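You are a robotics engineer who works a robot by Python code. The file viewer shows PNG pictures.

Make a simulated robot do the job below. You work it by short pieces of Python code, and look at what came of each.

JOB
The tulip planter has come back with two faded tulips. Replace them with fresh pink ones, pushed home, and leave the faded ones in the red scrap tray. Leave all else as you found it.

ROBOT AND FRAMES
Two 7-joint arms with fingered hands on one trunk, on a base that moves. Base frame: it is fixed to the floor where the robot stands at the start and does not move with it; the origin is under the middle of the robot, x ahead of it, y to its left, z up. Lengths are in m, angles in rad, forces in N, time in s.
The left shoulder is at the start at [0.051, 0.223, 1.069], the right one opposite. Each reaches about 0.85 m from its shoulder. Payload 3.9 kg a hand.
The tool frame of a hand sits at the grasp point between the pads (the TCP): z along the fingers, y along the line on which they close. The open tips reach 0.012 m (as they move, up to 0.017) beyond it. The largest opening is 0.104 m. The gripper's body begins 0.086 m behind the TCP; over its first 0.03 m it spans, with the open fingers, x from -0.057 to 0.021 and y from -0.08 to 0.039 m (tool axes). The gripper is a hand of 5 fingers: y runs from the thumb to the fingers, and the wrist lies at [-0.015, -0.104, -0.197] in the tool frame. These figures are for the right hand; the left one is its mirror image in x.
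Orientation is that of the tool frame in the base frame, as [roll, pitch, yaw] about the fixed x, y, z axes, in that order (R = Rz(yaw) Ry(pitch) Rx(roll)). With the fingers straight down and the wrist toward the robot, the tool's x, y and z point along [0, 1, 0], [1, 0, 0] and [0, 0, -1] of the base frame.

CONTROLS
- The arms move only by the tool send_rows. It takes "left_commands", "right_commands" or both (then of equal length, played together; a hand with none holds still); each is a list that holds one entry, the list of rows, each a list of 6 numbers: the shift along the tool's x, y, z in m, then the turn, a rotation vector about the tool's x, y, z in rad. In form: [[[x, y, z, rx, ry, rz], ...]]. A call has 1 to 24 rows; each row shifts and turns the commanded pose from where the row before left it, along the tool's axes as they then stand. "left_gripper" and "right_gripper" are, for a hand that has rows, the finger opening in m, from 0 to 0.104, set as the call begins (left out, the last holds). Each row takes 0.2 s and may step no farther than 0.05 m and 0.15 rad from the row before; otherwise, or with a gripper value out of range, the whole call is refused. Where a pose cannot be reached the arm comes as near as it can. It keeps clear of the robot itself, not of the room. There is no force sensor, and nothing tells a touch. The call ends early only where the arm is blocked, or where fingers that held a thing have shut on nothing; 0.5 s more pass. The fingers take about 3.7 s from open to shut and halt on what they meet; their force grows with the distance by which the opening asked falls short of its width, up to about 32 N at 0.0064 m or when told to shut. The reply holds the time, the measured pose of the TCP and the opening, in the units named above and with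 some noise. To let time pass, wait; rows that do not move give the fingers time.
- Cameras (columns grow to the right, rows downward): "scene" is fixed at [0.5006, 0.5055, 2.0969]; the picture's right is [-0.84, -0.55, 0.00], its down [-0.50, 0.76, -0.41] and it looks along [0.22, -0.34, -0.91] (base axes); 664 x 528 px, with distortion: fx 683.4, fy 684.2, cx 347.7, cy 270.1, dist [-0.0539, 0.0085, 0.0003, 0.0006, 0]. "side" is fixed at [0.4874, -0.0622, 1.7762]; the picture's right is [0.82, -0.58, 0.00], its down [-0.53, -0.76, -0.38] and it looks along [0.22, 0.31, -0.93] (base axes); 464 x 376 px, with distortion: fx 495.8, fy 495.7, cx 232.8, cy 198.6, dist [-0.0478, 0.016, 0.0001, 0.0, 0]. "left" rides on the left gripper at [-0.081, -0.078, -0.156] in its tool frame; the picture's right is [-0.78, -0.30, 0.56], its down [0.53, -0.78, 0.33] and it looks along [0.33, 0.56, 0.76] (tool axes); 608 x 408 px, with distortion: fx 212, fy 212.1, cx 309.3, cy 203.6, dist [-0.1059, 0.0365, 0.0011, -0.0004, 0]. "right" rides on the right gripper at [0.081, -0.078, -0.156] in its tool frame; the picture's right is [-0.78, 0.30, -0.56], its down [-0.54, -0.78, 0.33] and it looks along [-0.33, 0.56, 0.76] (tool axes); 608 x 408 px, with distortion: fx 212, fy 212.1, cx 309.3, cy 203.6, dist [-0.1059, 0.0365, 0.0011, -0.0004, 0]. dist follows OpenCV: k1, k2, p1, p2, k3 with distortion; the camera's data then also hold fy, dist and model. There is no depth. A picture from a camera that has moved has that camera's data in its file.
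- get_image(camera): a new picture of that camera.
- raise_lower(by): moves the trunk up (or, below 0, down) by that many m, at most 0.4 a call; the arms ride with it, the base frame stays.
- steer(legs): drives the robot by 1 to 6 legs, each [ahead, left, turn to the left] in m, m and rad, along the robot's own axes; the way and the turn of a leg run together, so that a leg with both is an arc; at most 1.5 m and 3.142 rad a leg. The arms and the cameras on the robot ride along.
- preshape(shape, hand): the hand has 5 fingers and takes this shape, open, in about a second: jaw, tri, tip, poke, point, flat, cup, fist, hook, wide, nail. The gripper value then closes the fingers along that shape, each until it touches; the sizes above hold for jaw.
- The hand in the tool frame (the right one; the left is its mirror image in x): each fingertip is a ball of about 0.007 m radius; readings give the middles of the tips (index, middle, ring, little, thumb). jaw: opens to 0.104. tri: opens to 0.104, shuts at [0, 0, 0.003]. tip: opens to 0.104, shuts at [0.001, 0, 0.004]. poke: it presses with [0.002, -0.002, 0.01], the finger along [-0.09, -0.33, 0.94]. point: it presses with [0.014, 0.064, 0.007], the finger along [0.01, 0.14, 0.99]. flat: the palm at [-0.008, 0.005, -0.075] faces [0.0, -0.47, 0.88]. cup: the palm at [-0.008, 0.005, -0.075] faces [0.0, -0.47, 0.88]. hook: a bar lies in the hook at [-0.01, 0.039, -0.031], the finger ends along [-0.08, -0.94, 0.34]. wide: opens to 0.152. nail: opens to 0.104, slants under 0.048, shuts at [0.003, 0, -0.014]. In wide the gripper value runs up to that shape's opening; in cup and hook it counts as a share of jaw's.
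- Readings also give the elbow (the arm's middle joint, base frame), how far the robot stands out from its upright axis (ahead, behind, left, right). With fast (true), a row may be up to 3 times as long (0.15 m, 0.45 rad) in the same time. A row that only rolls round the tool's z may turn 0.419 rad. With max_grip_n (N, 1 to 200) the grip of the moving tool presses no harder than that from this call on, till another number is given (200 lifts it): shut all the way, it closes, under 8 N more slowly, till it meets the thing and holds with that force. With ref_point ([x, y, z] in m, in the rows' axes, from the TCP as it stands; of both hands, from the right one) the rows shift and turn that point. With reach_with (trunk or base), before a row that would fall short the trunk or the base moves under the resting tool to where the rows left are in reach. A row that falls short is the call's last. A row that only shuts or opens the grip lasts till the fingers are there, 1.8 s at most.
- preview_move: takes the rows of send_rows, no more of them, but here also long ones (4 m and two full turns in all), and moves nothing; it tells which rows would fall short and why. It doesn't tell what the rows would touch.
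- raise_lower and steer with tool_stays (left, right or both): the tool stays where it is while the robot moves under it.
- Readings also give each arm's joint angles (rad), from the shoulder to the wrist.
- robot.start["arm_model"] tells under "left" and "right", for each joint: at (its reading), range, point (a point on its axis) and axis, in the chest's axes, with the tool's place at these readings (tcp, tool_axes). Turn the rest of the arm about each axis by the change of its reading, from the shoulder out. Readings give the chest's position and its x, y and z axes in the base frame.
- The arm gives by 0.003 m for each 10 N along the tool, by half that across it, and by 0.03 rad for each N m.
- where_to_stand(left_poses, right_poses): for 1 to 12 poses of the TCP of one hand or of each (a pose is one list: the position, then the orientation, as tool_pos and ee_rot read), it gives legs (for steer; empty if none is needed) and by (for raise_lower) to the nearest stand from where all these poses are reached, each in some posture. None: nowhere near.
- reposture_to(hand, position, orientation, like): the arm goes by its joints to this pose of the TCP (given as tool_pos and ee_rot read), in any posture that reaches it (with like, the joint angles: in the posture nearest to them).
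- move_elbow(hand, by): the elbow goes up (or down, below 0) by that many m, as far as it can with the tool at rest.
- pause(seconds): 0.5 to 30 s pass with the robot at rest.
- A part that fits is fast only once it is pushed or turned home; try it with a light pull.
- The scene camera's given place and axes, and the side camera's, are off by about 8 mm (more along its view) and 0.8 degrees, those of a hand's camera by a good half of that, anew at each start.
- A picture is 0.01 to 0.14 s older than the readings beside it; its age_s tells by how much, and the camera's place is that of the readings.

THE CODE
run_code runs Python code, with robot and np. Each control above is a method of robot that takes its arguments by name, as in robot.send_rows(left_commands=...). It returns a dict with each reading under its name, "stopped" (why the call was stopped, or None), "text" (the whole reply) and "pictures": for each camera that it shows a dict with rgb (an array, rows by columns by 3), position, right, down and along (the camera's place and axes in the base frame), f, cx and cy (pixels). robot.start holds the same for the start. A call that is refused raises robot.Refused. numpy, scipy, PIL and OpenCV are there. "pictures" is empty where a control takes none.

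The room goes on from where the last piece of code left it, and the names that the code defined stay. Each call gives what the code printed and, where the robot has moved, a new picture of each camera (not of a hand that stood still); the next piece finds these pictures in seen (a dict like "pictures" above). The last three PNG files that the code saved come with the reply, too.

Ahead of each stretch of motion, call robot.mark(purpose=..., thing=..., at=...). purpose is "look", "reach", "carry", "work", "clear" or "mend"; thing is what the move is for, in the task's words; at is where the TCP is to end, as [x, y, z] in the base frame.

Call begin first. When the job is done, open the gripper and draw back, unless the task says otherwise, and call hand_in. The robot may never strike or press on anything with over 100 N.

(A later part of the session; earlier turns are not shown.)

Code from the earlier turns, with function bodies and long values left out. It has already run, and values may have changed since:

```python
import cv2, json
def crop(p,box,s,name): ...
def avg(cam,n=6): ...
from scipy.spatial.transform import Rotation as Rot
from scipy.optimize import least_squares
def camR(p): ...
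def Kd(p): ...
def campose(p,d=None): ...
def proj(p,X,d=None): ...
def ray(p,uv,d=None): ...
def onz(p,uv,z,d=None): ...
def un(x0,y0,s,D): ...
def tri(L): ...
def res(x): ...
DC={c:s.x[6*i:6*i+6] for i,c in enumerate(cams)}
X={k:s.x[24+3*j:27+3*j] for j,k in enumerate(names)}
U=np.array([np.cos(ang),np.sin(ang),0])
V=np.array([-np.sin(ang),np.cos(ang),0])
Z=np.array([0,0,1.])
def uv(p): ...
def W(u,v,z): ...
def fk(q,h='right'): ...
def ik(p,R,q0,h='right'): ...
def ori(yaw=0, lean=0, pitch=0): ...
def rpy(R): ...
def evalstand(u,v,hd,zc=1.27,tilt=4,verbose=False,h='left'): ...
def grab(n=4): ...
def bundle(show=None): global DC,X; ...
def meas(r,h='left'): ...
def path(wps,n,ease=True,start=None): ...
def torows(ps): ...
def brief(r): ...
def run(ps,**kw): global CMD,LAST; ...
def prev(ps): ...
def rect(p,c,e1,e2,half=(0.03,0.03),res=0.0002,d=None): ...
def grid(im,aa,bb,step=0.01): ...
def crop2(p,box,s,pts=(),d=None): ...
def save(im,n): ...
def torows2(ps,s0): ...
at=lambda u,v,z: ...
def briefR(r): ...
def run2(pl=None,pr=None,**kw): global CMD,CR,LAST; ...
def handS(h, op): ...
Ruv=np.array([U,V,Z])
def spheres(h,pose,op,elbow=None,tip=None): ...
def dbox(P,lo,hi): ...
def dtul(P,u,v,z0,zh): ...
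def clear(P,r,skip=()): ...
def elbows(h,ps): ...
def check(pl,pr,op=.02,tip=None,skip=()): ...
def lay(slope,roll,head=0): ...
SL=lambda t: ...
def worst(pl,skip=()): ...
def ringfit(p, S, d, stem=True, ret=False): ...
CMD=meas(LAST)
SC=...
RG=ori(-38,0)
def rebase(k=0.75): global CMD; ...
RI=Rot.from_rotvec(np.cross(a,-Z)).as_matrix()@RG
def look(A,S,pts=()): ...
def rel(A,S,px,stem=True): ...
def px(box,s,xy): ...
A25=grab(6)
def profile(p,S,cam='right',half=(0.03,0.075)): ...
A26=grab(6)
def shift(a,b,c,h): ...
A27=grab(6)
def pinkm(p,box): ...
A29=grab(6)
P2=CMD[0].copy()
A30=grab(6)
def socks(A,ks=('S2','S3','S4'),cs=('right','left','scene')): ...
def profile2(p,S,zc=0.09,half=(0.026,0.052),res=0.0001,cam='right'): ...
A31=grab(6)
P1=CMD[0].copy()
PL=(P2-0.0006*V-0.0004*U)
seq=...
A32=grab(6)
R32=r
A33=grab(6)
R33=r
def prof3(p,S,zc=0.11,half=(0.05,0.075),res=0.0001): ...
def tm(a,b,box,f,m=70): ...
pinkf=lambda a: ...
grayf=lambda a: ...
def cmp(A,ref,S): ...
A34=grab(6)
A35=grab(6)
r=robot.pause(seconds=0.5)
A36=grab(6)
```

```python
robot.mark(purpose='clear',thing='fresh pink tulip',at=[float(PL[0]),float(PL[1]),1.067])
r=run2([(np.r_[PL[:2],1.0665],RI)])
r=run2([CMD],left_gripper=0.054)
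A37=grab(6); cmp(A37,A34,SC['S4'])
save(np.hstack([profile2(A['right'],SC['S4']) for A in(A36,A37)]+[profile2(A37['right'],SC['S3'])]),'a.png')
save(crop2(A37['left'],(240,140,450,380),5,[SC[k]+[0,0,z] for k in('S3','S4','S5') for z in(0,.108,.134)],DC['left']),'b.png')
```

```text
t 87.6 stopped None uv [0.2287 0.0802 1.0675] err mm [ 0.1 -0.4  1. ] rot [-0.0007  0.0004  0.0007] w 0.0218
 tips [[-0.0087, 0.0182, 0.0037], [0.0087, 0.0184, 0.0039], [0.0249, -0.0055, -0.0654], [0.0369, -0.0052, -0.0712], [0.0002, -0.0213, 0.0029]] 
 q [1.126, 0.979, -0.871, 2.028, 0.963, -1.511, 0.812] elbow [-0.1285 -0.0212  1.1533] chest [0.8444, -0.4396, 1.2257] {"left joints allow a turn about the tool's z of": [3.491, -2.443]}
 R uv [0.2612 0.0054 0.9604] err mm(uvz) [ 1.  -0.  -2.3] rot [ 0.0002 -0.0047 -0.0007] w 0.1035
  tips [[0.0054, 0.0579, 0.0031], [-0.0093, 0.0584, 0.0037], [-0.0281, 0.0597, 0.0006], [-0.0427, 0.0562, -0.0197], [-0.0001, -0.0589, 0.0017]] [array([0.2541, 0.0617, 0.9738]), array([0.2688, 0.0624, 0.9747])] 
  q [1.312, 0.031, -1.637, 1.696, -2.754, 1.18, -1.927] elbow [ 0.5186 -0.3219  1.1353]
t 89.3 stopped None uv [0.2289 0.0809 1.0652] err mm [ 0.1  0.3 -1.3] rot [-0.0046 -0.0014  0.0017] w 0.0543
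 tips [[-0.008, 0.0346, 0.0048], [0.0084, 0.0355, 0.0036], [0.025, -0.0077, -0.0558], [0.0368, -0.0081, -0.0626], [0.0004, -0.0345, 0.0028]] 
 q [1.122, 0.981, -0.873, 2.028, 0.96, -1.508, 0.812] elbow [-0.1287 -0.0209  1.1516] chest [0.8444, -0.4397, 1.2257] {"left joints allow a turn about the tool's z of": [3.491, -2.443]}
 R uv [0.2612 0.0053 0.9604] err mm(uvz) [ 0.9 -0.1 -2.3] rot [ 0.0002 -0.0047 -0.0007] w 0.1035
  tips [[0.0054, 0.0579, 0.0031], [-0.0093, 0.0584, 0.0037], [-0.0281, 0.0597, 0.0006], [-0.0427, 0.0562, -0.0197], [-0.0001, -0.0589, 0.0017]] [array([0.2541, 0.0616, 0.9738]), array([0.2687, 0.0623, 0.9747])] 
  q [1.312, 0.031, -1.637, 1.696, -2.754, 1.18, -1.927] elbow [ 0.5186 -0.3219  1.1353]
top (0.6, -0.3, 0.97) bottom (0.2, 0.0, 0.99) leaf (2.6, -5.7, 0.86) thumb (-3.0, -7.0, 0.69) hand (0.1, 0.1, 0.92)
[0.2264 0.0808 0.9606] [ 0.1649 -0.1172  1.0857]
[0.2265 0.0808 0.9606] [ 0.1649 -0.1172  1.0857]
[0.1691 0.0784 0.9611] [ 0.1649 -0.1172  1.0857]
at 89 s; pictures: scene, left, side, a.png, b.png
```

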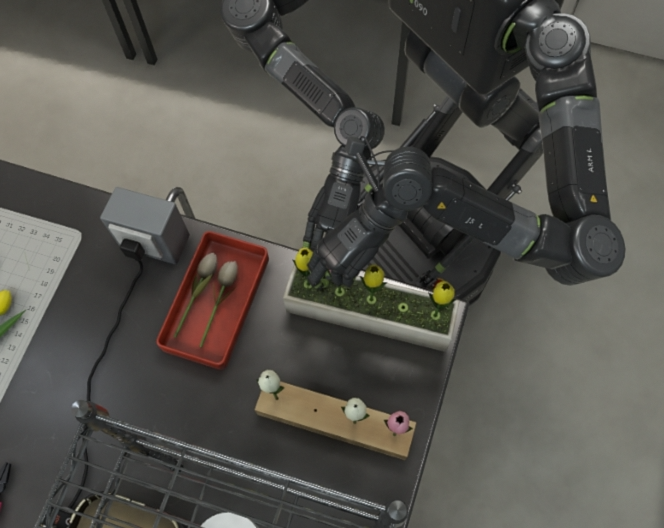

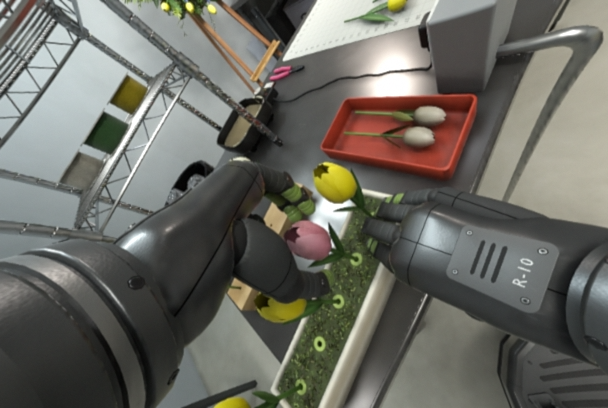

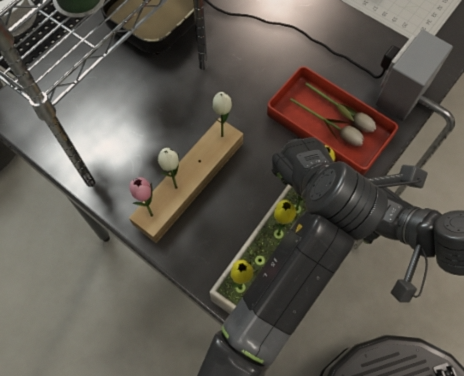

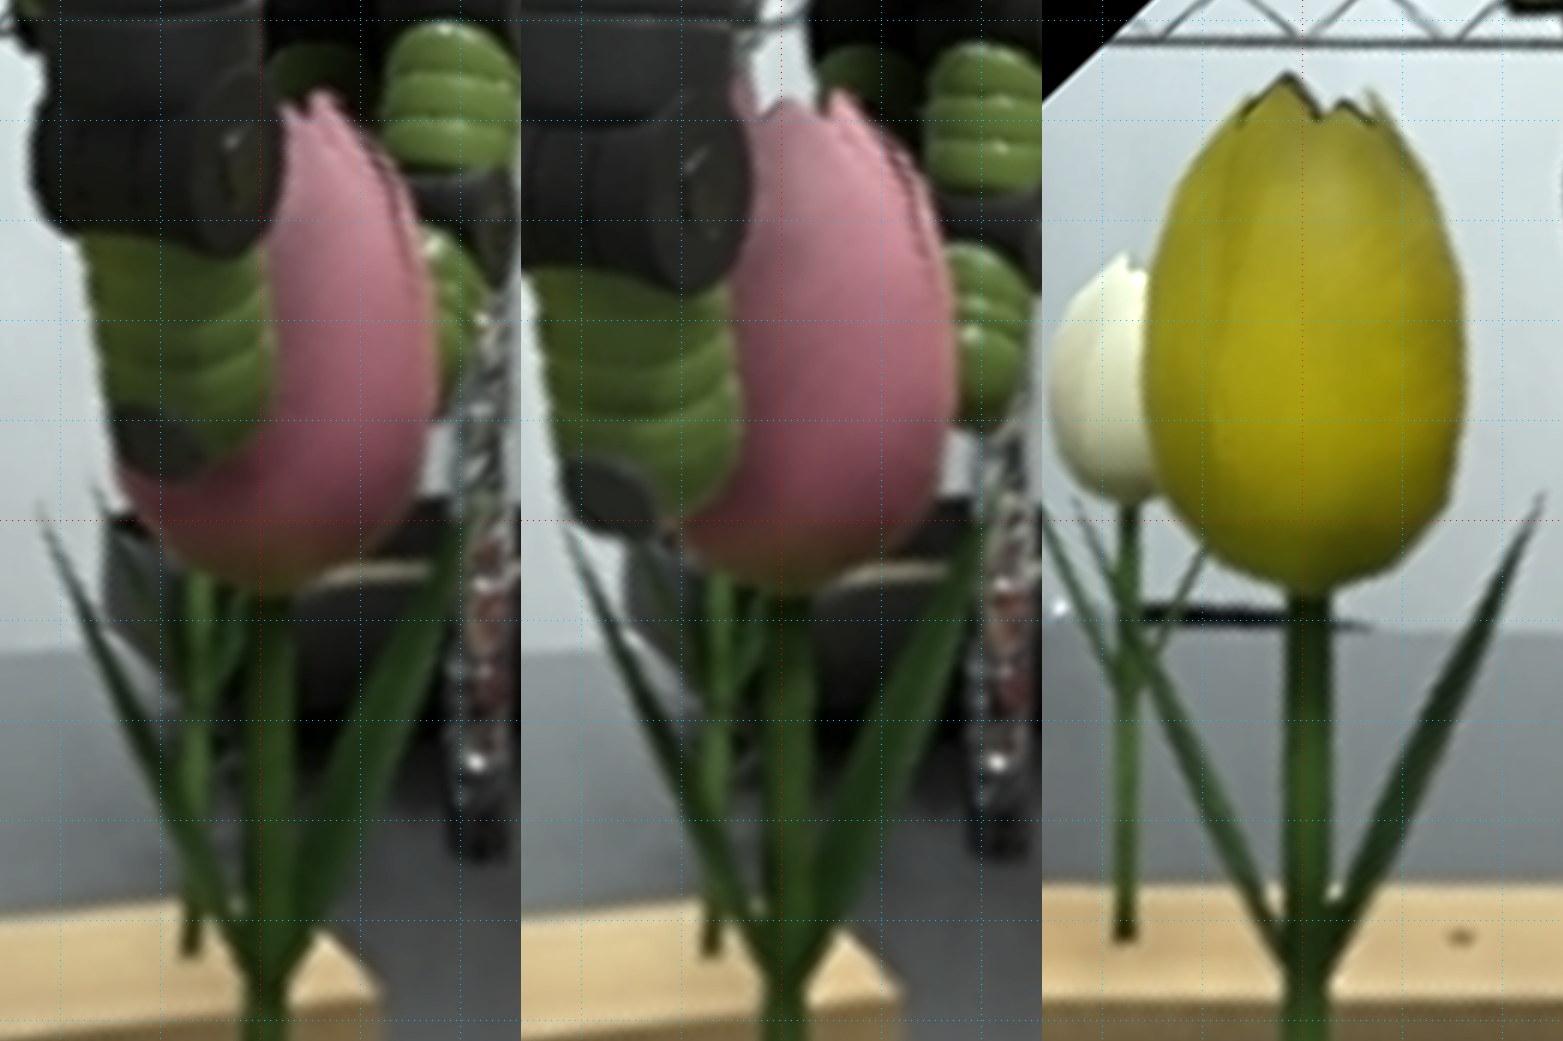

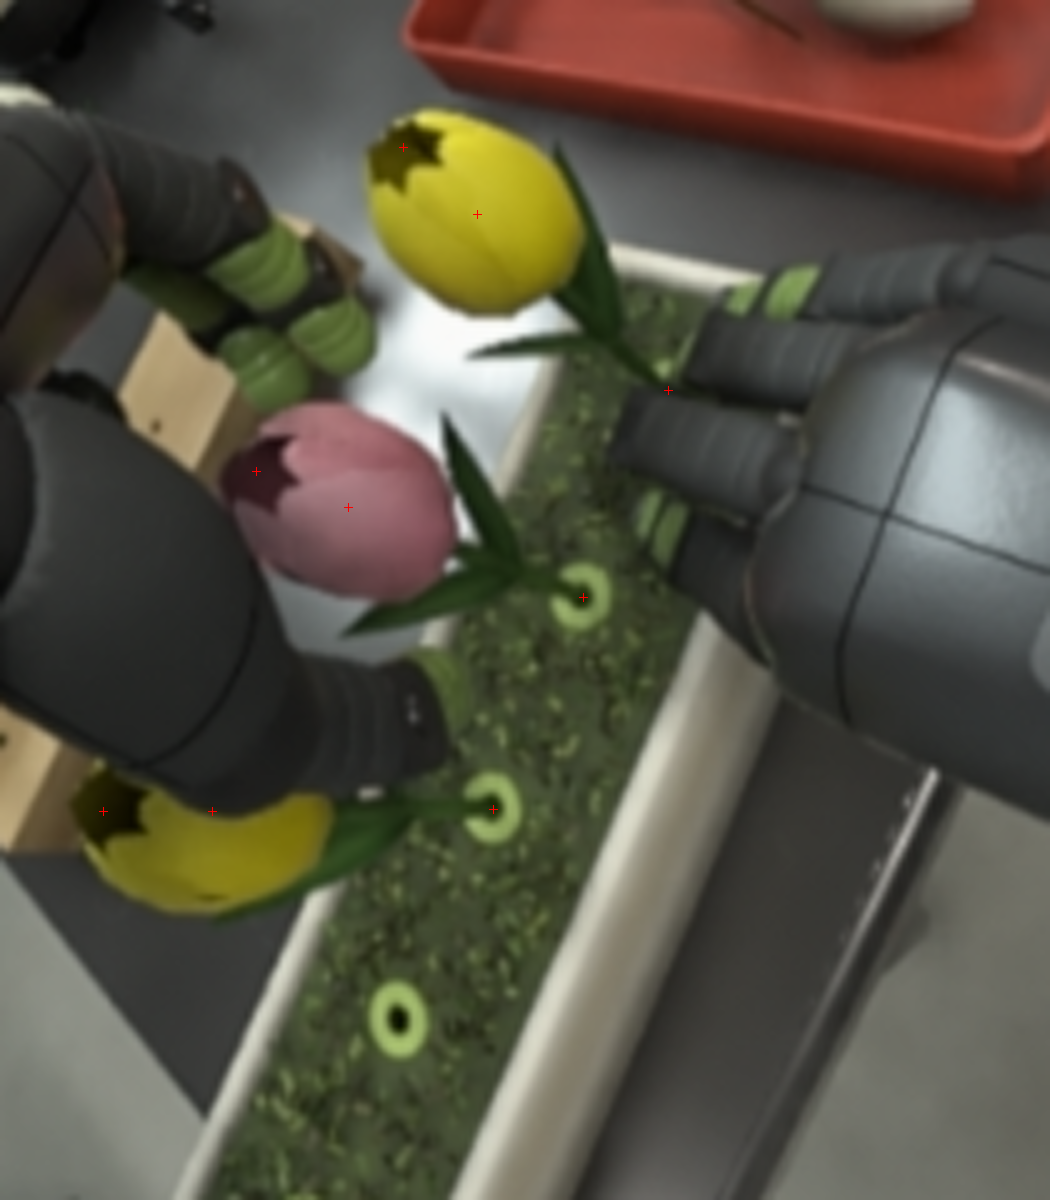

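```python
def handpos(A,ref,Rref):
    # TCP shift from ref to A, by tracking the moss, blooms and far scene in the left camera
    g=lambda p:cv2.cvtColor(p['rgb'],cv2.COLOR_RGB2GRAY); p0=ref['left']; d=DC['left']; P=[]
    for k in SC:
        for du,dv in((0,0),(.025,0),(.02,.018),(-.02,.018)): P.append(SC[k]+du*U+dv*V)
    P+=[SC['S5']+.134*Z,SC['S1']+.134*Z]
    P+=[W(u,v,z) for u,v,z in((.387,.024,.926),(.515,.024,.926),(.388,.261,.926),(.516,.261,.926),(.445,.087,.915),(.485,.08,.915),(.553,.024,.889),(.553,.093,.889),(.405,.442,.889))]
    P=np.array(P); q=proj(p0,P,d)
    ok=(q[:,0]>10)&(q[:,0]<598)&(q[:,1]>10)&(q[:,1]<398); P=P[ok]; q=q[ok].astype(np.float32)
    a=g(p0); b=g(A['left']); b=np.clip(b*(a.mean()/b.mean()),0,255).astype(np.uint8)
    q1,s_,_=cv2.calcOpticalFlowPyrLK(a,b,q[:,None],None,winSize=(15,15),maxLevel=2); q1=q1[:,0]
    s=least_squares(lambda x:(proj(p0,P,d+x)-q1).ravel(),np.zeros(6),loss='cauchy',f_scale=.15,x_scale=1e-3)
    s=least_squares(lambda x:(proj(p0,P,d+x)-q1).ravel(),least_squares(lambda x:(proj(p0,P,d+x)-q1).ravel(),np.zeros(6),loss='soft_l1',f_scale=.1,x_scale=1e-3).x,loss='cauchy',f_scale=.15,x_scale=1e-3)
    c0,R0_=campose(p0,d); c1,R1=campose(p0,d+s.x); t=R0_.T@(meas(Rref)[0]-c0)
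    return (1000*Ruv@(c1+R1@t-meas(Rref)[0])).round(2),np.median(abs(s.fun)).round(2),len(P)
for n,A,z in(('free',A30,1.0735),('free',A32,1.0735),('press',A33,1.0615),('ease',A34,1.0683),('pull',A35,1.0692),('pull',A36,1.0692),('open',A37,1.0665)):
    h=handpos(A,A33,R33); print(n,z,h,'minus command',round(h[0][2]-1000*(z-1.0677),2))
```

```text
free 1.0735 (array([0.16, 0.65, 5.76]), np.float64(0.08), 30) minus command -0.04
free 1.0735 (array([0.19, 0.65, 5.77]), np.float64(0.08), 30) minus command -0.03
press 1.0615 (array([-0.,  0., -0.]), np.float64(0.0), 30) minus command 6.2
ease 1.0683 (array([-0.16,  0.74,  0.64]), np.float64(0.07), 30) minus command 0.04
pull 1.0692 (array([-0.01,  0.43,  0.69]), np.float64(0.07), 30) minus command -0.81
pull 1.0692 (array([0.08, 0.35, 0.72]), np.float64(0.06), 30) minus command -0.78
open 1.0665 (array([-0.54,  0.19, -2.15]), np.float64(0.08), 30) minus command -0.95
at 89 s; pictures: none, as the robot has not moved
```

```python
def rightpos(A,ref,Rref):
    g=lambda p:cv2.cvtColor(p['rgb'],cv2.COLOR_RGB2GRAY); p0=ref['right']; d=DC['right']; P=[]
    for k in('S1','S2','S3'):
        for du,dv in((0,0),(.028,0),(.02,-.012)): P.append(SC[k]+du*U+dv*V)
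    P+=[SC['S3']+.084*Z,SC['S3']+.134*Z,SC['S3']+.045*Z,SC['S5']+.134*Z,X['K1'],X['K2'],X['Bnr'],X['Bnl'],X['KH1']-.025*Z]
    P+=[W(.022,.037,.963),W(.022,.037,.889),W(.047,.062,0),W(.603,-.066,0)]
    for px_,dist in(((470,120),1.5),((545,15),.75),((520,230),2.5),((470,195),2.5),((220,30),1.8),((235,331),1.5)):
        c,w=ray(p0,px_,d); P.append(c+w*dist)
    P=np.array(P); q=proj(p0,P,d).astype(np.float32)
    a=g(p0); b=g(A['right']); b=np.clip(b*(a.mean()/b.mean()),0,255).astype(np.uint8)
    q1=cv2.calcOpticalFlowPyrLK(a,b,q[:,None],None,winSize=(15,15),maxLevel=2)[0][:,0]
    f=lambda x:(proj(p0,P,d+x)-q1).ravel()
    s=least_squares(f,least_squares(f,np.zeros(6),loss='soft_l1',f_scale=.1,x_scale=1e-3).x,loss='cauchy',f_scale=.15,x_scale=1e-3)
    c0,R0_=campose(p0,d); c1,R1=campose(p0,d+s.x); t=R0_.T@(meas(Rref)[0]-c0)
    return (1000*Ruv@(c1+R1@t-meas(Rref)[0])).round(2),(1000*Ruv@R0_@s.x[3:]).round(2),np.median(abs(s.fun)).round(2)
for n,A in(('free',A30),('top',A31),('free',A32),('press',A33),('ease',A34),('pull',A35),('pull',A36),('open',A37)): print(n,rightpos(A,A32,R32))
for n,A,z in(('press',A25,1.065),('pull',A26,1.0713),('more',A27,1.0723),('press2',A29,1.0635),('free',A30,1.0735)):
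    h=handpos(A,A33,R33); print(n,z,h,'minus command',round(h[0][2]-1000*(z-1.0677),2))
```

```text
free (array([ 0.1 , -0.01,  0.12]), array([ 0.2 ,  0.02, -0.08]), np.float64(0.02))
top (array([ 0.04, -0.03,  0.05]), array([ 0.2 , -0.1 ,  0.05]), np.float64(0.04))
free (array([ 0., -0.,  0.]), array([-0.,  0.,  0.]), np.float64(0.0))
press (array([-0.33, -0.49,  0.15]), array([ 0.44, -0.38, -0.21]), np.float64(0.04))
ease (array([ 0.02, -0.03,  0.03]), array([ 0.13,  0.05, -0.  ]), np.float64(0.02))
pull (array([0.06, 0.03, 0.1 ]), array([ 0.24, -0.14, -0.05]), np.float64(0.03))
pull (array([-0.04,  0.05,  0.06]), array([ 0.15, -0.01,  0.04]), np.float64(0.03))
open (array([ 0.03, -0.  ,  0.08]), array([ 0.18, -0.11, -0.01]), np.float64(0.02))
press 1.065 (array([-0.13, -0.38,  1.16]), np.float64(0.09), 30) minus command 3.86
pull 1.0713 (array([-0.31, -0.43,  2.  ]), np.float64(0.1), 30) minus command -1.6
more 1.0723 (array([-0.52, -0.28,  3.98]), np.float64(0.1), 30) minus command -0.62
press2 1.0635 (array([0.94, 1.02, 0.97]), np.float64(0.07), 30) minus command 5.17
free 1.0735 (array([0.16, 0.65, 5.76]), np.float64(0.08), 30) minus command -0.04
at 89 s; pictures: none, as the robot has not moved
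```

```python
GK1=X['KH1']+[0,0,0.0005]-RG@[0,0.0003,0.0035]
here=CMD[0].copy()
pl=path([(here+[0,0,.045],RI),(W(.215,.105,1.135),RI),(W(.14,.20,1.135),RG),(W(.078,.28,1.115),RG),(GK1+[0,0,.05],RG)],15)
check(pl,None,op=.035,skip=('H2',)); prev(pl)
robot.mark(purpose='reach',thing='fresh pink tulip',at=GK1.tolist())
r=run2(pl)
A38=grab(6); R38=r
save(crop2(A38['left'],(230,100,530,380),4,[X[k] for k in('KH1','KH2','KH4','K1','K2','K3','K4','KT1')],DC['left']),'a.png')
save(crop2(A38['scene'],(270,220,470,360),6,[SC[k]+[0,0,z] for k in('S3','S4','S5') for z in(0,.134)],DC['scene']),'b.png')
save(crop2(A38['side'],(200,120,360,330),6,[SC[k]+[0,0,z] for k in('S1','S3','S4','S5') for z in(0,.134)],DC['side']),'c.png')
```

```text
0 L [(7, 'H5', 2), (9, 'H4', 12), (18, 'H3', 12)] R [(4, 'H5', 10), (4, 'planter', 0)] LR 46 [12, 6]
1 L [(11, 'H4', 12), (11, 'H5', 0), (19, 'H3', 12)] R [(4, 'H5', 10), (4, 'planter', 0)] LR 59 [12, 6]
2 L [(22, 'H4', 12), (25, 'H5', 0), (28, 'H3', 12)] R [(4, 'H5', 10), (4, 'planter', 0)] LR 78 [12, 6]
3 L [(30, 'H3', 12), (35, 'H4', 12), (53, 'H5', 0)] R [(4, 'H5', 10), (4, 'planter', 0)] LR 105 [12, 6]
4 L [(28, 'H3', 12), (45, 'H4', 12), (72, 'H5', 0)] R [(4, 'H5', 10), (4, 'planter', 0)] LR 121 [12, 6]
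5 L [(37, 'H3', 12), (62, 'H4', 12), (95, 'H5', 0)] R [(4, 'H5', 10), (4, 'planter', 0)] LR 141 [12, 6]
6 L [(54, 'H3', 12), (85, 'H4', 12), (94, 'K3', 3)] R [(4, 'H5', 10), (4, 'planter', 0)] LR 160 [12, 4]
7 L [(76, 'H3', 12), (82, 'K2', 1), (85, 'K3', 3)] R [(4, 'H5', 10), (4, 'planter', 0)] LR 180 [12, 4]
8 L [(66, 'K2', 1), (82, 'K3', 0), (96, 'K1', 1)] R [(4, 'H5', 10), (4, 'planter', 0)] LR 201 [12, 4]
9 L [(54, 'K2', 1), (76, 'K1', 1), (78, 'K3', 0)] R [(4, 'H5', 10), (4, 'planter', 0)] LR 223 [12, 4]
10 L [(46, 'K2', 0), (58, 'K1', 1), (80, 'K3', 0)] R [(4, 'H5', 10), (4, 'planter', 0)] LR 245 [12, 4]
11 L [(41, 'K2', 0), (45, 'K1', 1), (86, 'K3', 2)] R [(4, 'H5', 10), (4, 'planter', 0)] LR 265 [12, 4]
12 L [(38, 'K1', 1), (40, 'K2', 0), (86, 'rack', 5)] R [(4, 'H5', 10), (4, 'planter', 0)] LR 275 [12, 4]
13 L [(30, 'K1', 1), (35, 'K2', 0), (81, 'rack', 5)] R [(4, 'H5', 10), (4, 'planter', 0)] LR 274 [28, 23]
14 L [(25, 'K1', 12), (33, 'K2', 0), (78, 'rack', 5)] R [(4, 'H5', 10), (4, 'planter', 0)] LR 273 [28, 23]
max step 0.029 0.005
every row is in reach
left fingertips at the last pose, as now bent (base frame): [[0.574, 0.308, 1.088], [0.56, 0.315, 1.088], [0.529, 0.282, 1.148], [0.517, 0.285, 1.155], [0.542, 0.246, 1.089]]
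t 92.7 stopped None uv [0.0668 0.2894 1.0932] err mm [-0.9 -1.6 -1. ] rot [-0.0013 -0.0049 -0.0012] w 0.0543
 tips [[-0.008, 0.0346, 0.0048], [0.0084, 0.0355, 0.0036], [0.0249, -0.0064, -0.0558], [0.0362, -0.0093, -0.0621], [0.0004, -0.0345, 0.0028]] 
 q [1.237, 1.08, -0.773, 1.215, 1.255, -1.314, -0.04] elbow [-0.1567 -0.026   1.1829] chest [0.8442, -0.4392, 1.2263] {"left joints allow a turn about the tool's z of": [0.873, -2.094]}
 R uv [0.2611 0.0055 0.9603] err mm(uvz) [ 0.9  0.  -2.4] rot [ 0.0002 -0.0047 -0.0007] w 0.1035
  tips [[0.0054, 0.0579, 0.0031], [-0.0093, 0.0584, 0.0037], [-0.0281, 0.0597, 0.0006], [-0.0427, 0.0562, -0.0197], [-0.0001, -0.0589, 0.0017]] [array([0.254 , 0.0617, 0.9737]), array([0.2687, 0.0625, 0.9746])] 
  q [1.312, 0.033, -1.637, 1.698, -2.756, 1.18, -1.925] elbow [ 0.5179 -0.3202  1.1372]
at 93 s; pictures: scene, left, side, a.png, b.png, c.png
```

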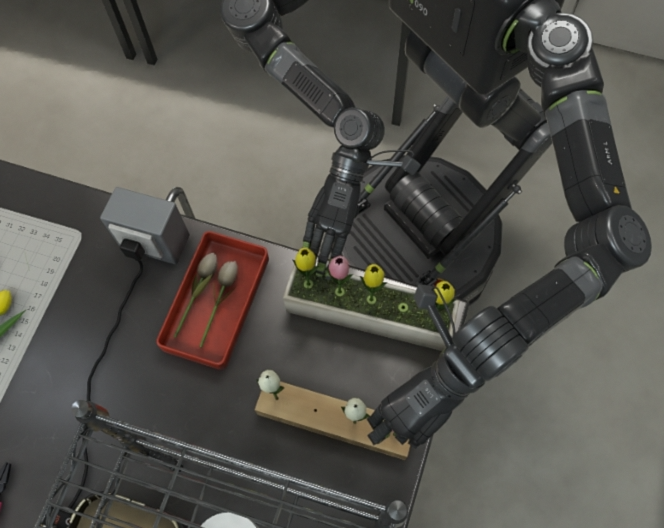

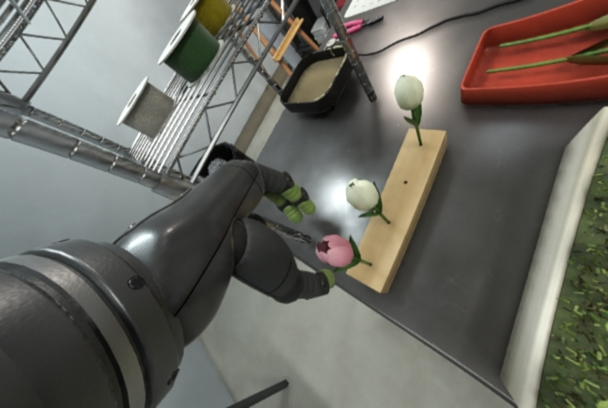

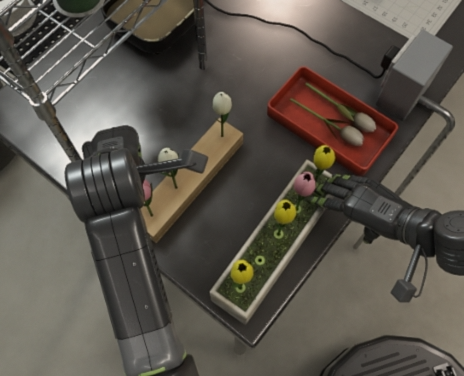

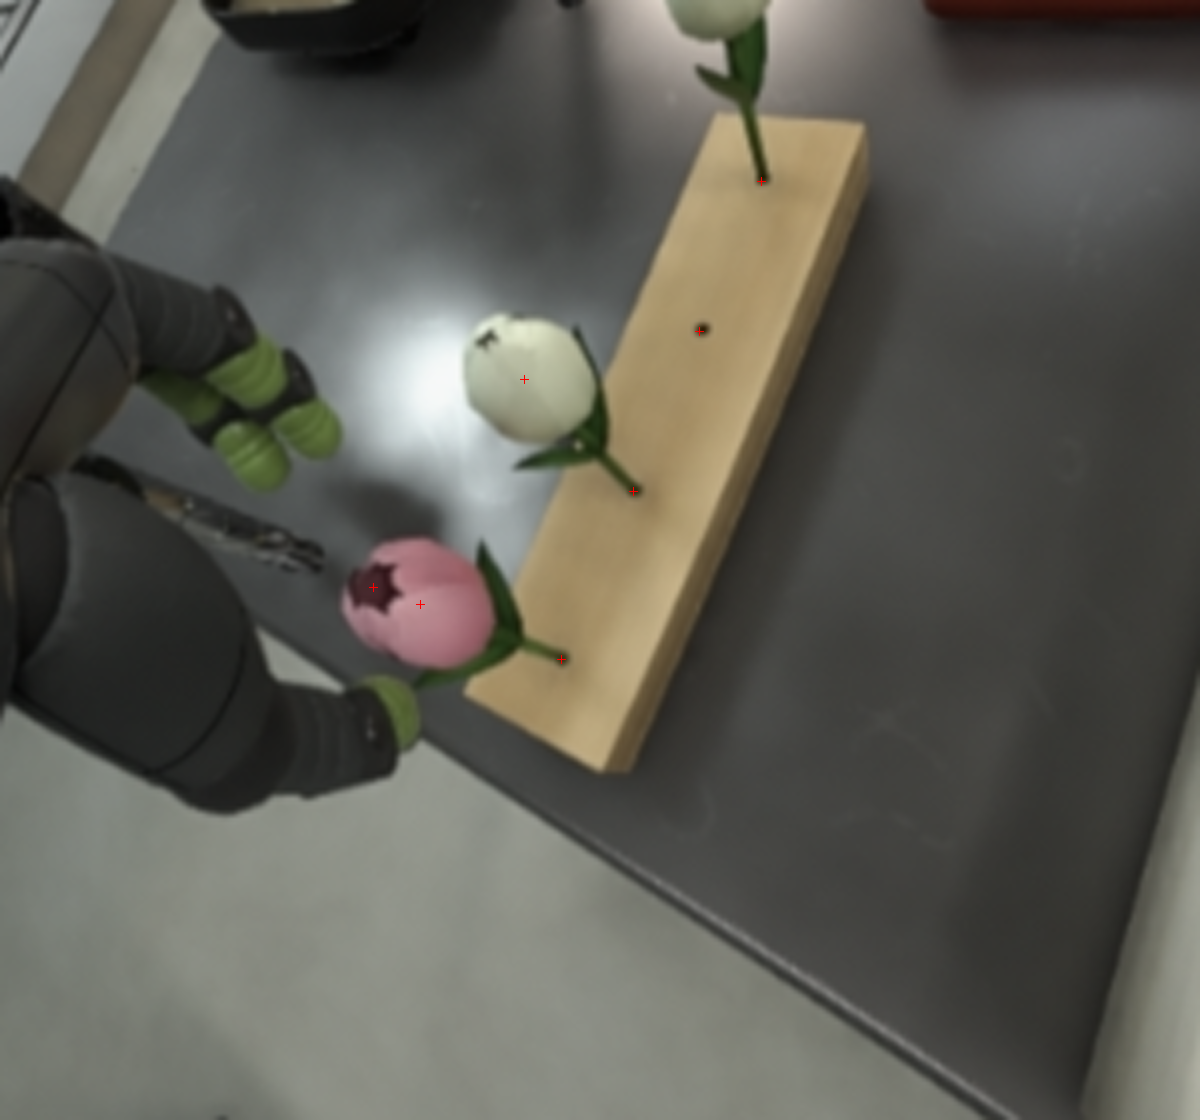

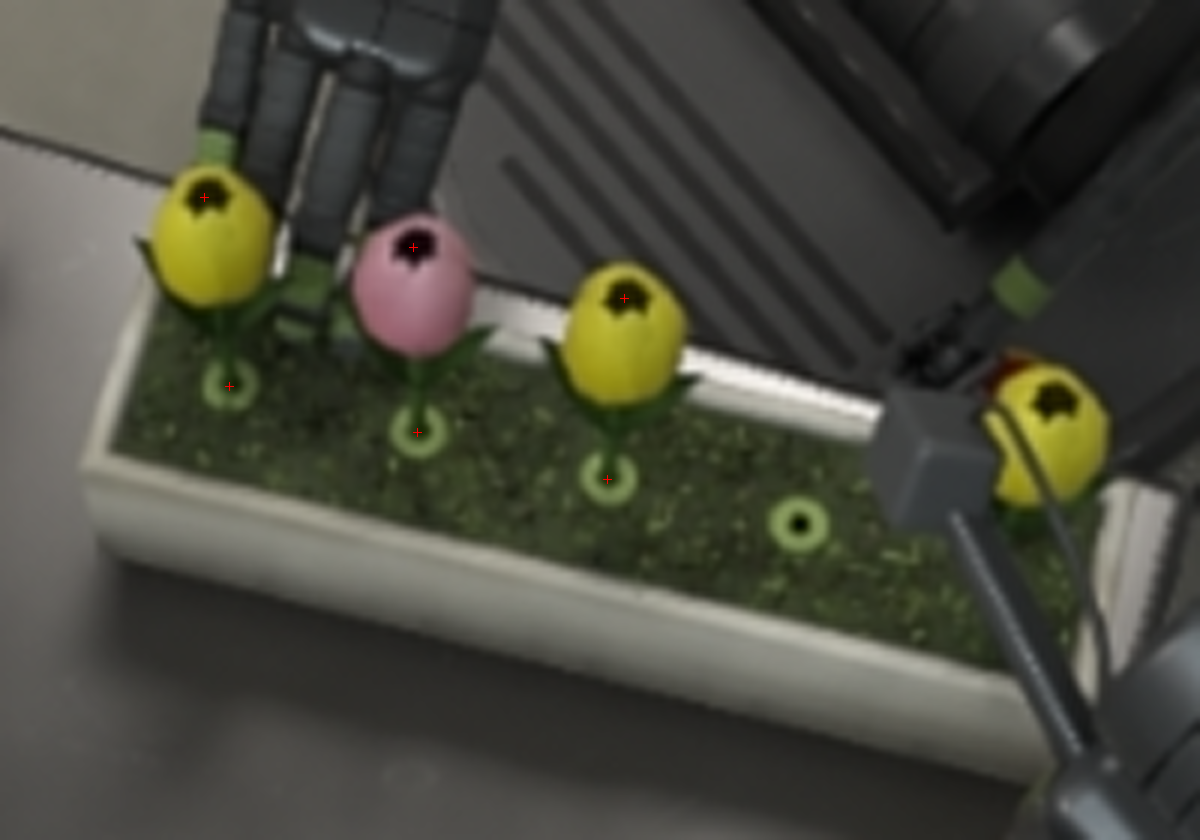

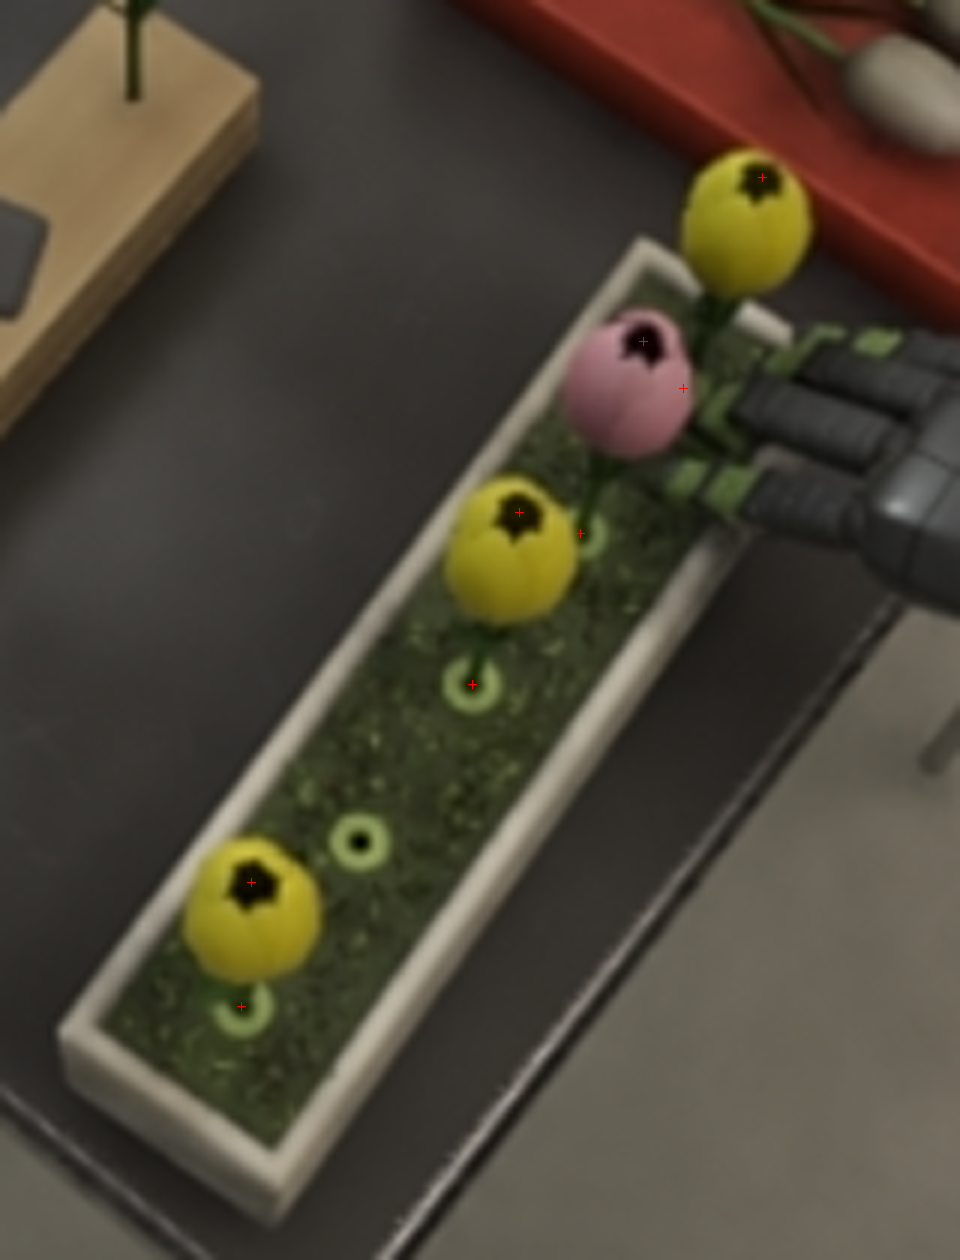

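```python
rebase(0.7)
robot.mark(purpose='reach',thing='fresh pink tulip',at=GK1.tolist())
r=run2(path([(GK1+[0,0,.033],RG),(GK1,RG)],6))
p,R=meas(r); h=R.T@(X['KH1']-p); print('head in tool',h); assert np.hypot(h[0],h[1])<0.002
r=run2([CMD],left_gripper=0.0,max_grip_n=24)
A39=grab(4); R39=r
save(crop2(A39['left'],(230,100,480,340),4,[X[k] for k in('KH1','KH2','K1','K2','K3','K4','KT1')],DC['left']),'a.png')
```

```text
t 94.4 stopped None uv [0.0686 0.2908 1.0433] err mm [ 0.4  0.3 -0.9] rot [-0.0013 -0.0049 -0.0012] w 0.0543
 tips [[-0.008, 0.0346, 0.0048], [0.0084, 0.0355, 0.0036], [0.0249, -0.0064, -0.0558], [0.0362, -0.0093, -0.0621], [0.0004, -0.0345, 0.0028]] 
 q [1.117, 1.089, -0.771, 1.227, 1.26, -1.201, -0.038] elbow [-0.1604 -0.0325  1.1696] chest [0.8443, -0.4393, 1.2263] {"left joints allow a turn about the tool's z of": [0.873, -2.094]}
 R uv [0.2611 0.0055 0.9604] err mm(uvz) [ 0.9  0.  -2.3] rot [ 0.0002 -0.0047 -0.0007] w 0.1035
  tips [[0.0054, 0.0579, 0.0031], [-0.0093, 0.0584, 0.0037], [-0.0281, 0.0597, 0.0006], [-0.0427, 0.0562, -0.0197], [-0.0001, -0.0589, 0.0017]] [array([0.254 , 0.0617, 0.9738]), array([0.2687, 0.0625, 0.9747])] 
  q [1.312, 0.033, -1.637, 1.698, -2.756, 1.18, -1.925] elbow [ 0.5179 -0.3202  1.1372]
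head in tool [ 0.0002 -0.0001  0.0031]
t 96.5 stopped None uv [0.0687 0.2908 1.0435] err mm [ 0.5  0.3 -0.7] rot [-0.0013 -0.0049 -0.0012] w 0.0228
 tips [[-0.0088, 0.0165, 0.0042], [0.0097, 0.0178, 0.0043], [0.025, -0.0081, -0.0609], [0.0365, -0.0085, -0.0669], [0.0, -0.0218, 0.0029]] 
 q [1.119, 1.089, -0.771, 1.227, 1.26, -1.201, -0.038] elbow [-0.1604 -0.0325  1.1696] chest [0.8443, -0.4393, 1.2263] {"left joints allow a turn about the tool's z of": [0.873, -2.094]}
 R uv [0.2611 0.0055 0.9604] err mm(uvz) [ 0.9  0.  -2.3] rot [ 0.0002 -0.0047 -0.0007] w 0.1035
  tips [[0.0054, 0.0579, 0.0031], [-0.0093, 0.0584, 0.0037], [-0.0281, 0.0597, 0.0006], [-0.0427, 0.0562, -0.0197], [-0.0001, -0.0589, 0.0017]] [array([0.254 , 0.0617, 0.9738]), array([0.2687, 0.0625, 0.9747])] 
  q [1.312, 0.033, -1.637, 1.698, -2.756, 1.18, -1.925] elbow [ 0.5179 -0.3202  1.1372]
at 97 s; pictures: scene, left, side, a.png
```

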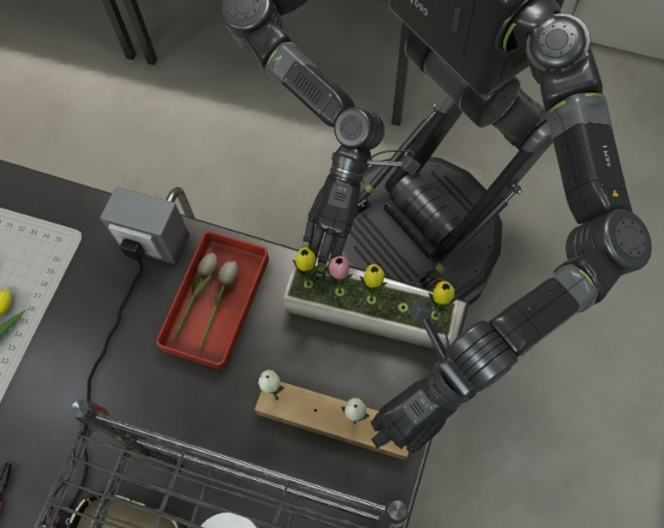

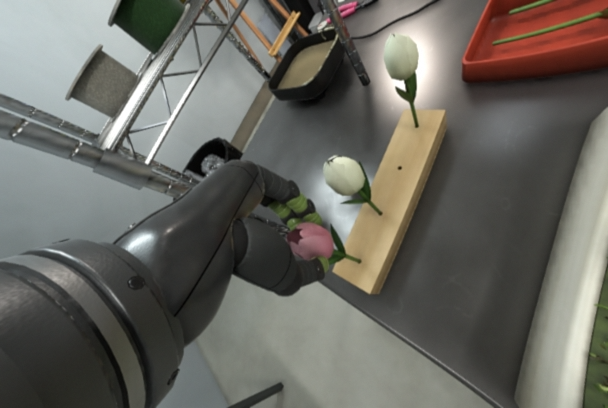

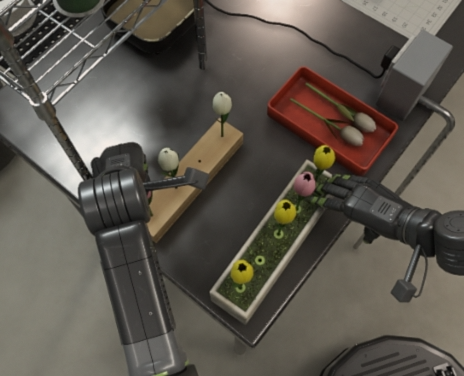

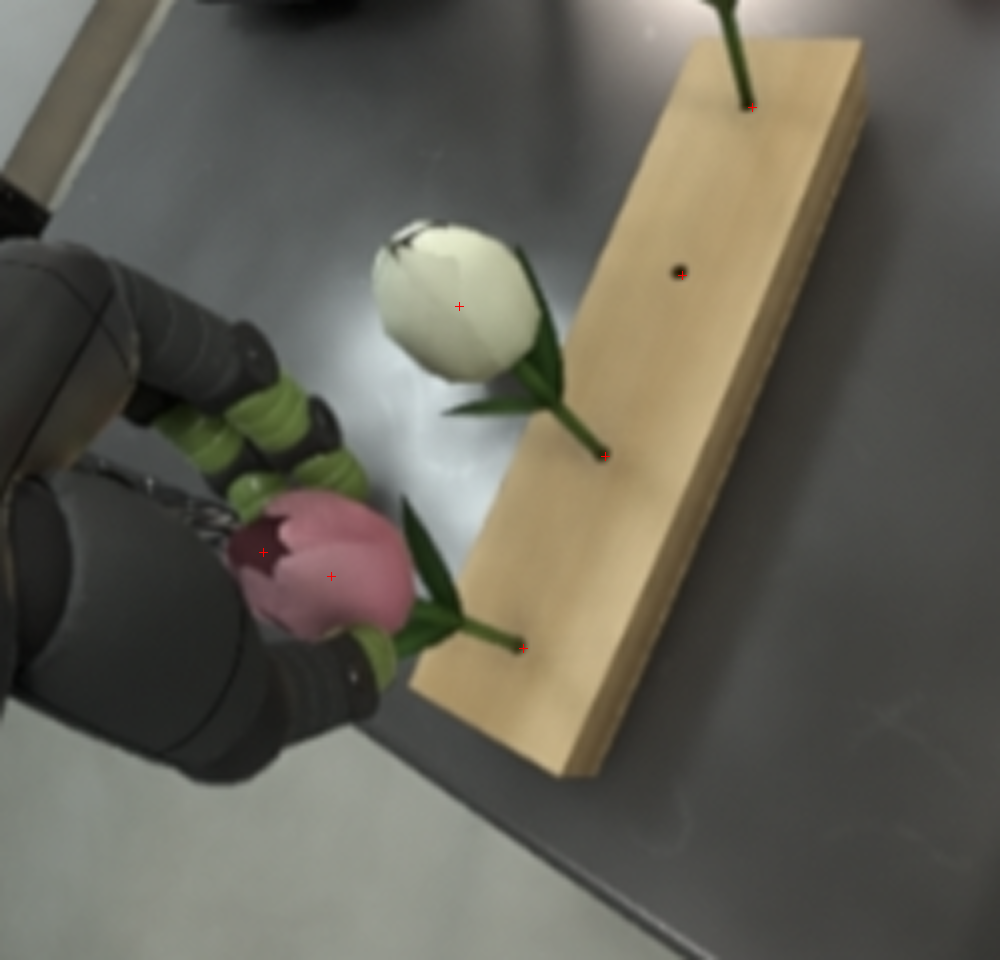

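```python
TIPK=RG.T@(np.array([*(X['K1']-X['KH1'])[:2]*1.27,-0.149])); print(TIPK)
a=RG@TIPK; a/=np.linalg.norm(a); RI=Rot.from_rotvec(0.85*np.cross(a,-Z)).as_matrix()@RG
hov=SC['S2']+[0,0,.017]-RI@TIPK
up=[(GK1+z*(Z+0.015*V+0.005*U),RG) for z in(.003,.010,.020,.033)]
pl=up+path([(GK1+.06*(Z+0.015*V),RG),(W(.072,.275,1.125),RG),(W(.1,.19,1.14),RI),(W(.111,.106,1.137),RI),(hov,RI)],14,start=up[-2])[1:]
print([uv(p[0]) for p in pl[2:8]])
check(pl,None,tip=TIPK,skip=('H2','K3','K1')); prev(pl)
robot.mark(purpose='carry',thing='fresh pink tulip',at=hov.tolist())
r=run2(pl)
A40=grab(8); R40=r
look(A40,SC['S2'])
save(crop2(A40['right'],(130,0,380,180),5),'c.png')
```

```text
[-0.0011 -0.0031  0.149 ]
[array([0.0683, 0.2909, 1.0642]), array([0.0683, 0.2911, 1.0772]), array([0.0682, 0.2915, 1.0893]), array([0.0686, 0.2894, 1.1112]), array([0.0729, 0.2716, 1.1264]), array([0.0798, 0.2514, 1.1326])]
0 L [(-16, 'block', 34), (7, 'table', 35), (17, 'K2', 2)] R [(4, 'H5', 10), (4, 'planter', 0)] LR 253 [23, 6]
1 L [(-20, 'block', 35), (14, 'table', 35), (18, 'K2', 2)] R [(4, 'H5', 10), (4, 'planter', 0)] LR 258 [23, 6]
2 L [(-14, 'block', 35), (21, 'K2', 2), (24, 'table', 35)] R [(4, 'H5', 10), (4, 'planter', 0)] LR 264 [23, 6]
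3 L [(-1, 'block', 35), (27, 'K2', 2), (37, 'table', 35)] R [(4, 'H5', 10), (4, 'planter', 0)] LR 271 [39, 23]
4 L [(10, 'block', 35), (35, 'K2', 0), (49, 'table', 35)] R [(4, 'H5', 10), (4, 'planter', 0)] LR 272 [39, 23]
5 L [(32, 'block', 35), (48, 'K2', 0), (71, 'table', 35)] R [(4, 'H5', 10), (4, 'planter', 0)] LR 275 [39, 23]
6 L [(47, 'K2', 30), (47, 'block', 35), (86, 'table', 35)] R [(4, 'H5', 10), (4, 'planter', 0)] LR 260 [35, 2]
7 L [(50, 'K2', 30), (53, 'block', 35), (92, 'table', 35)] R [(4, 'H5', 10), (4, 'planter', 0)] LR 240 [35, 2]
8 L [(59, 'K2', 31), (64, 'block', 35), (97, 'table', 35)] R [(4, 'H5', 10), (4, 'planter', 0)] LR 218 [35, 2]
9 L [(74, 'K2', 31), (78, 'block', 35), (84, 'planter', 35)] R [(4, 'H5', 10), (4, 'planter', 0)] LR 196 [35, 2]
10 L [(62, 'planter', 35), (84, 'H1', 12), (93, 'K2', 3)] R [(4, 'H5', 10), (4, 'planter', 0)] LR 176 [35, 2]
11 L [(42, 'planter', 35), (68, 'H1', 12), (79, 'H3', 26)] R [(4, 'H5', 10), (4, 'planter', 0)] LR 159 [34, 4]
12 L [(26, 'planter', 35), (54, 'H1', 12), (61, 'H3', 30)] R [(4, 'H5', 10), (4, 'planter', 0)] LR 143 [34, 4]
13 L [(22, 'planter', 35), (45, 'H1', 12), (45, 'H3', 30)] R [(4, 'H5', 10), (4, 'planter', 0)] LR 131 [34, 4]
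14 L [(18, 'planter', 35), (39, 'H1', 30), (39, 'H3', 29)] R [(4, 'H5', 10), (4, 'planter', 0)] LR 125 [34, 4]
15 L [(12, 'planter', 35), (34, 'H3', 0), (36, 'H1', 26)] R [(4, 'H5', 10), (4, 'planter', 0)] LR 122 [33, 4]
16 L [(9, 'planter', 35), (31, 'H3', 0), (34, 'H1', 26)] R [(4, 'H5', 10), (4, 'planter', 0)] LR 121 [33, 4]
max step 0.025 0.005
every row is in reach
left fingertips at the last pose, as now bent (base frame): [[0.674, 0.101, 1.12], [0.658, 0.108, 1.12], [0.633, 0.09, 1.185], [0.623, 0.093, 1.191], [0.652, 0.068, 1.121]]
t 100.3 stopped None uv [0.1136 0.0753 1.1229] err mm [ 2.1 -0.9 -1.9] rot [ 0.0009 -0.0026  0.0027] w 0.0206
 tips [[-0.0088, 0.0165, 0.0042], [0.0098, 0.0174, 0.0031], [0.0246, -0.0038, -0.0662], [0.0366, -0.0051, -0.071], [-0.0004, -0.0211, 0.0027]] 
 q [1.114, 1.365, -0.717, 2.14, 1.283, -1.436, 0.665] elbow [-0.236  -0.0754  1.2069] chest [0.8442, -0.4403, 1.2272] {"left joints allow a turn about the tool's z of": [3.491, -2.443]}
 R uv [0.261  0.0052 0.9605] err mm(uvz) [ 0.8 -0.3 -2.2] rot [ 0.0002 -0.0047 -0.0007] w 0.1035
  tips [[0.0054, 0.0579, 0.0031], [-0.0093, 0.0584, 0.0037], [-0.0281, 0.0597, 0.0006], [-0.0427, 0.0562, -0.0197], [-0.0001, -0.0589, 0.0017]] [array([0.2539, 0.0614, 0.9739]), array([0.2686, 0.0622, 0.9748])] 
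  q [1.309, 0.033, -1.639, 1.693, -2.758, 1.176, -1.925] elbow [ 0.5187 -0.3215  1.1387]
right (np.int64(170), np.int64(60), np.int64(250), np.int64(140)) 8
left (np.int64(348), np.int64(245), np.int64(388), np.int64(285)) 16
scene (np.int64(383), np.int64(285), np.int64(423), np.int64(325)) 16
at 100 s; pictures: scene, left, side, a.png, b.png, c.png
```

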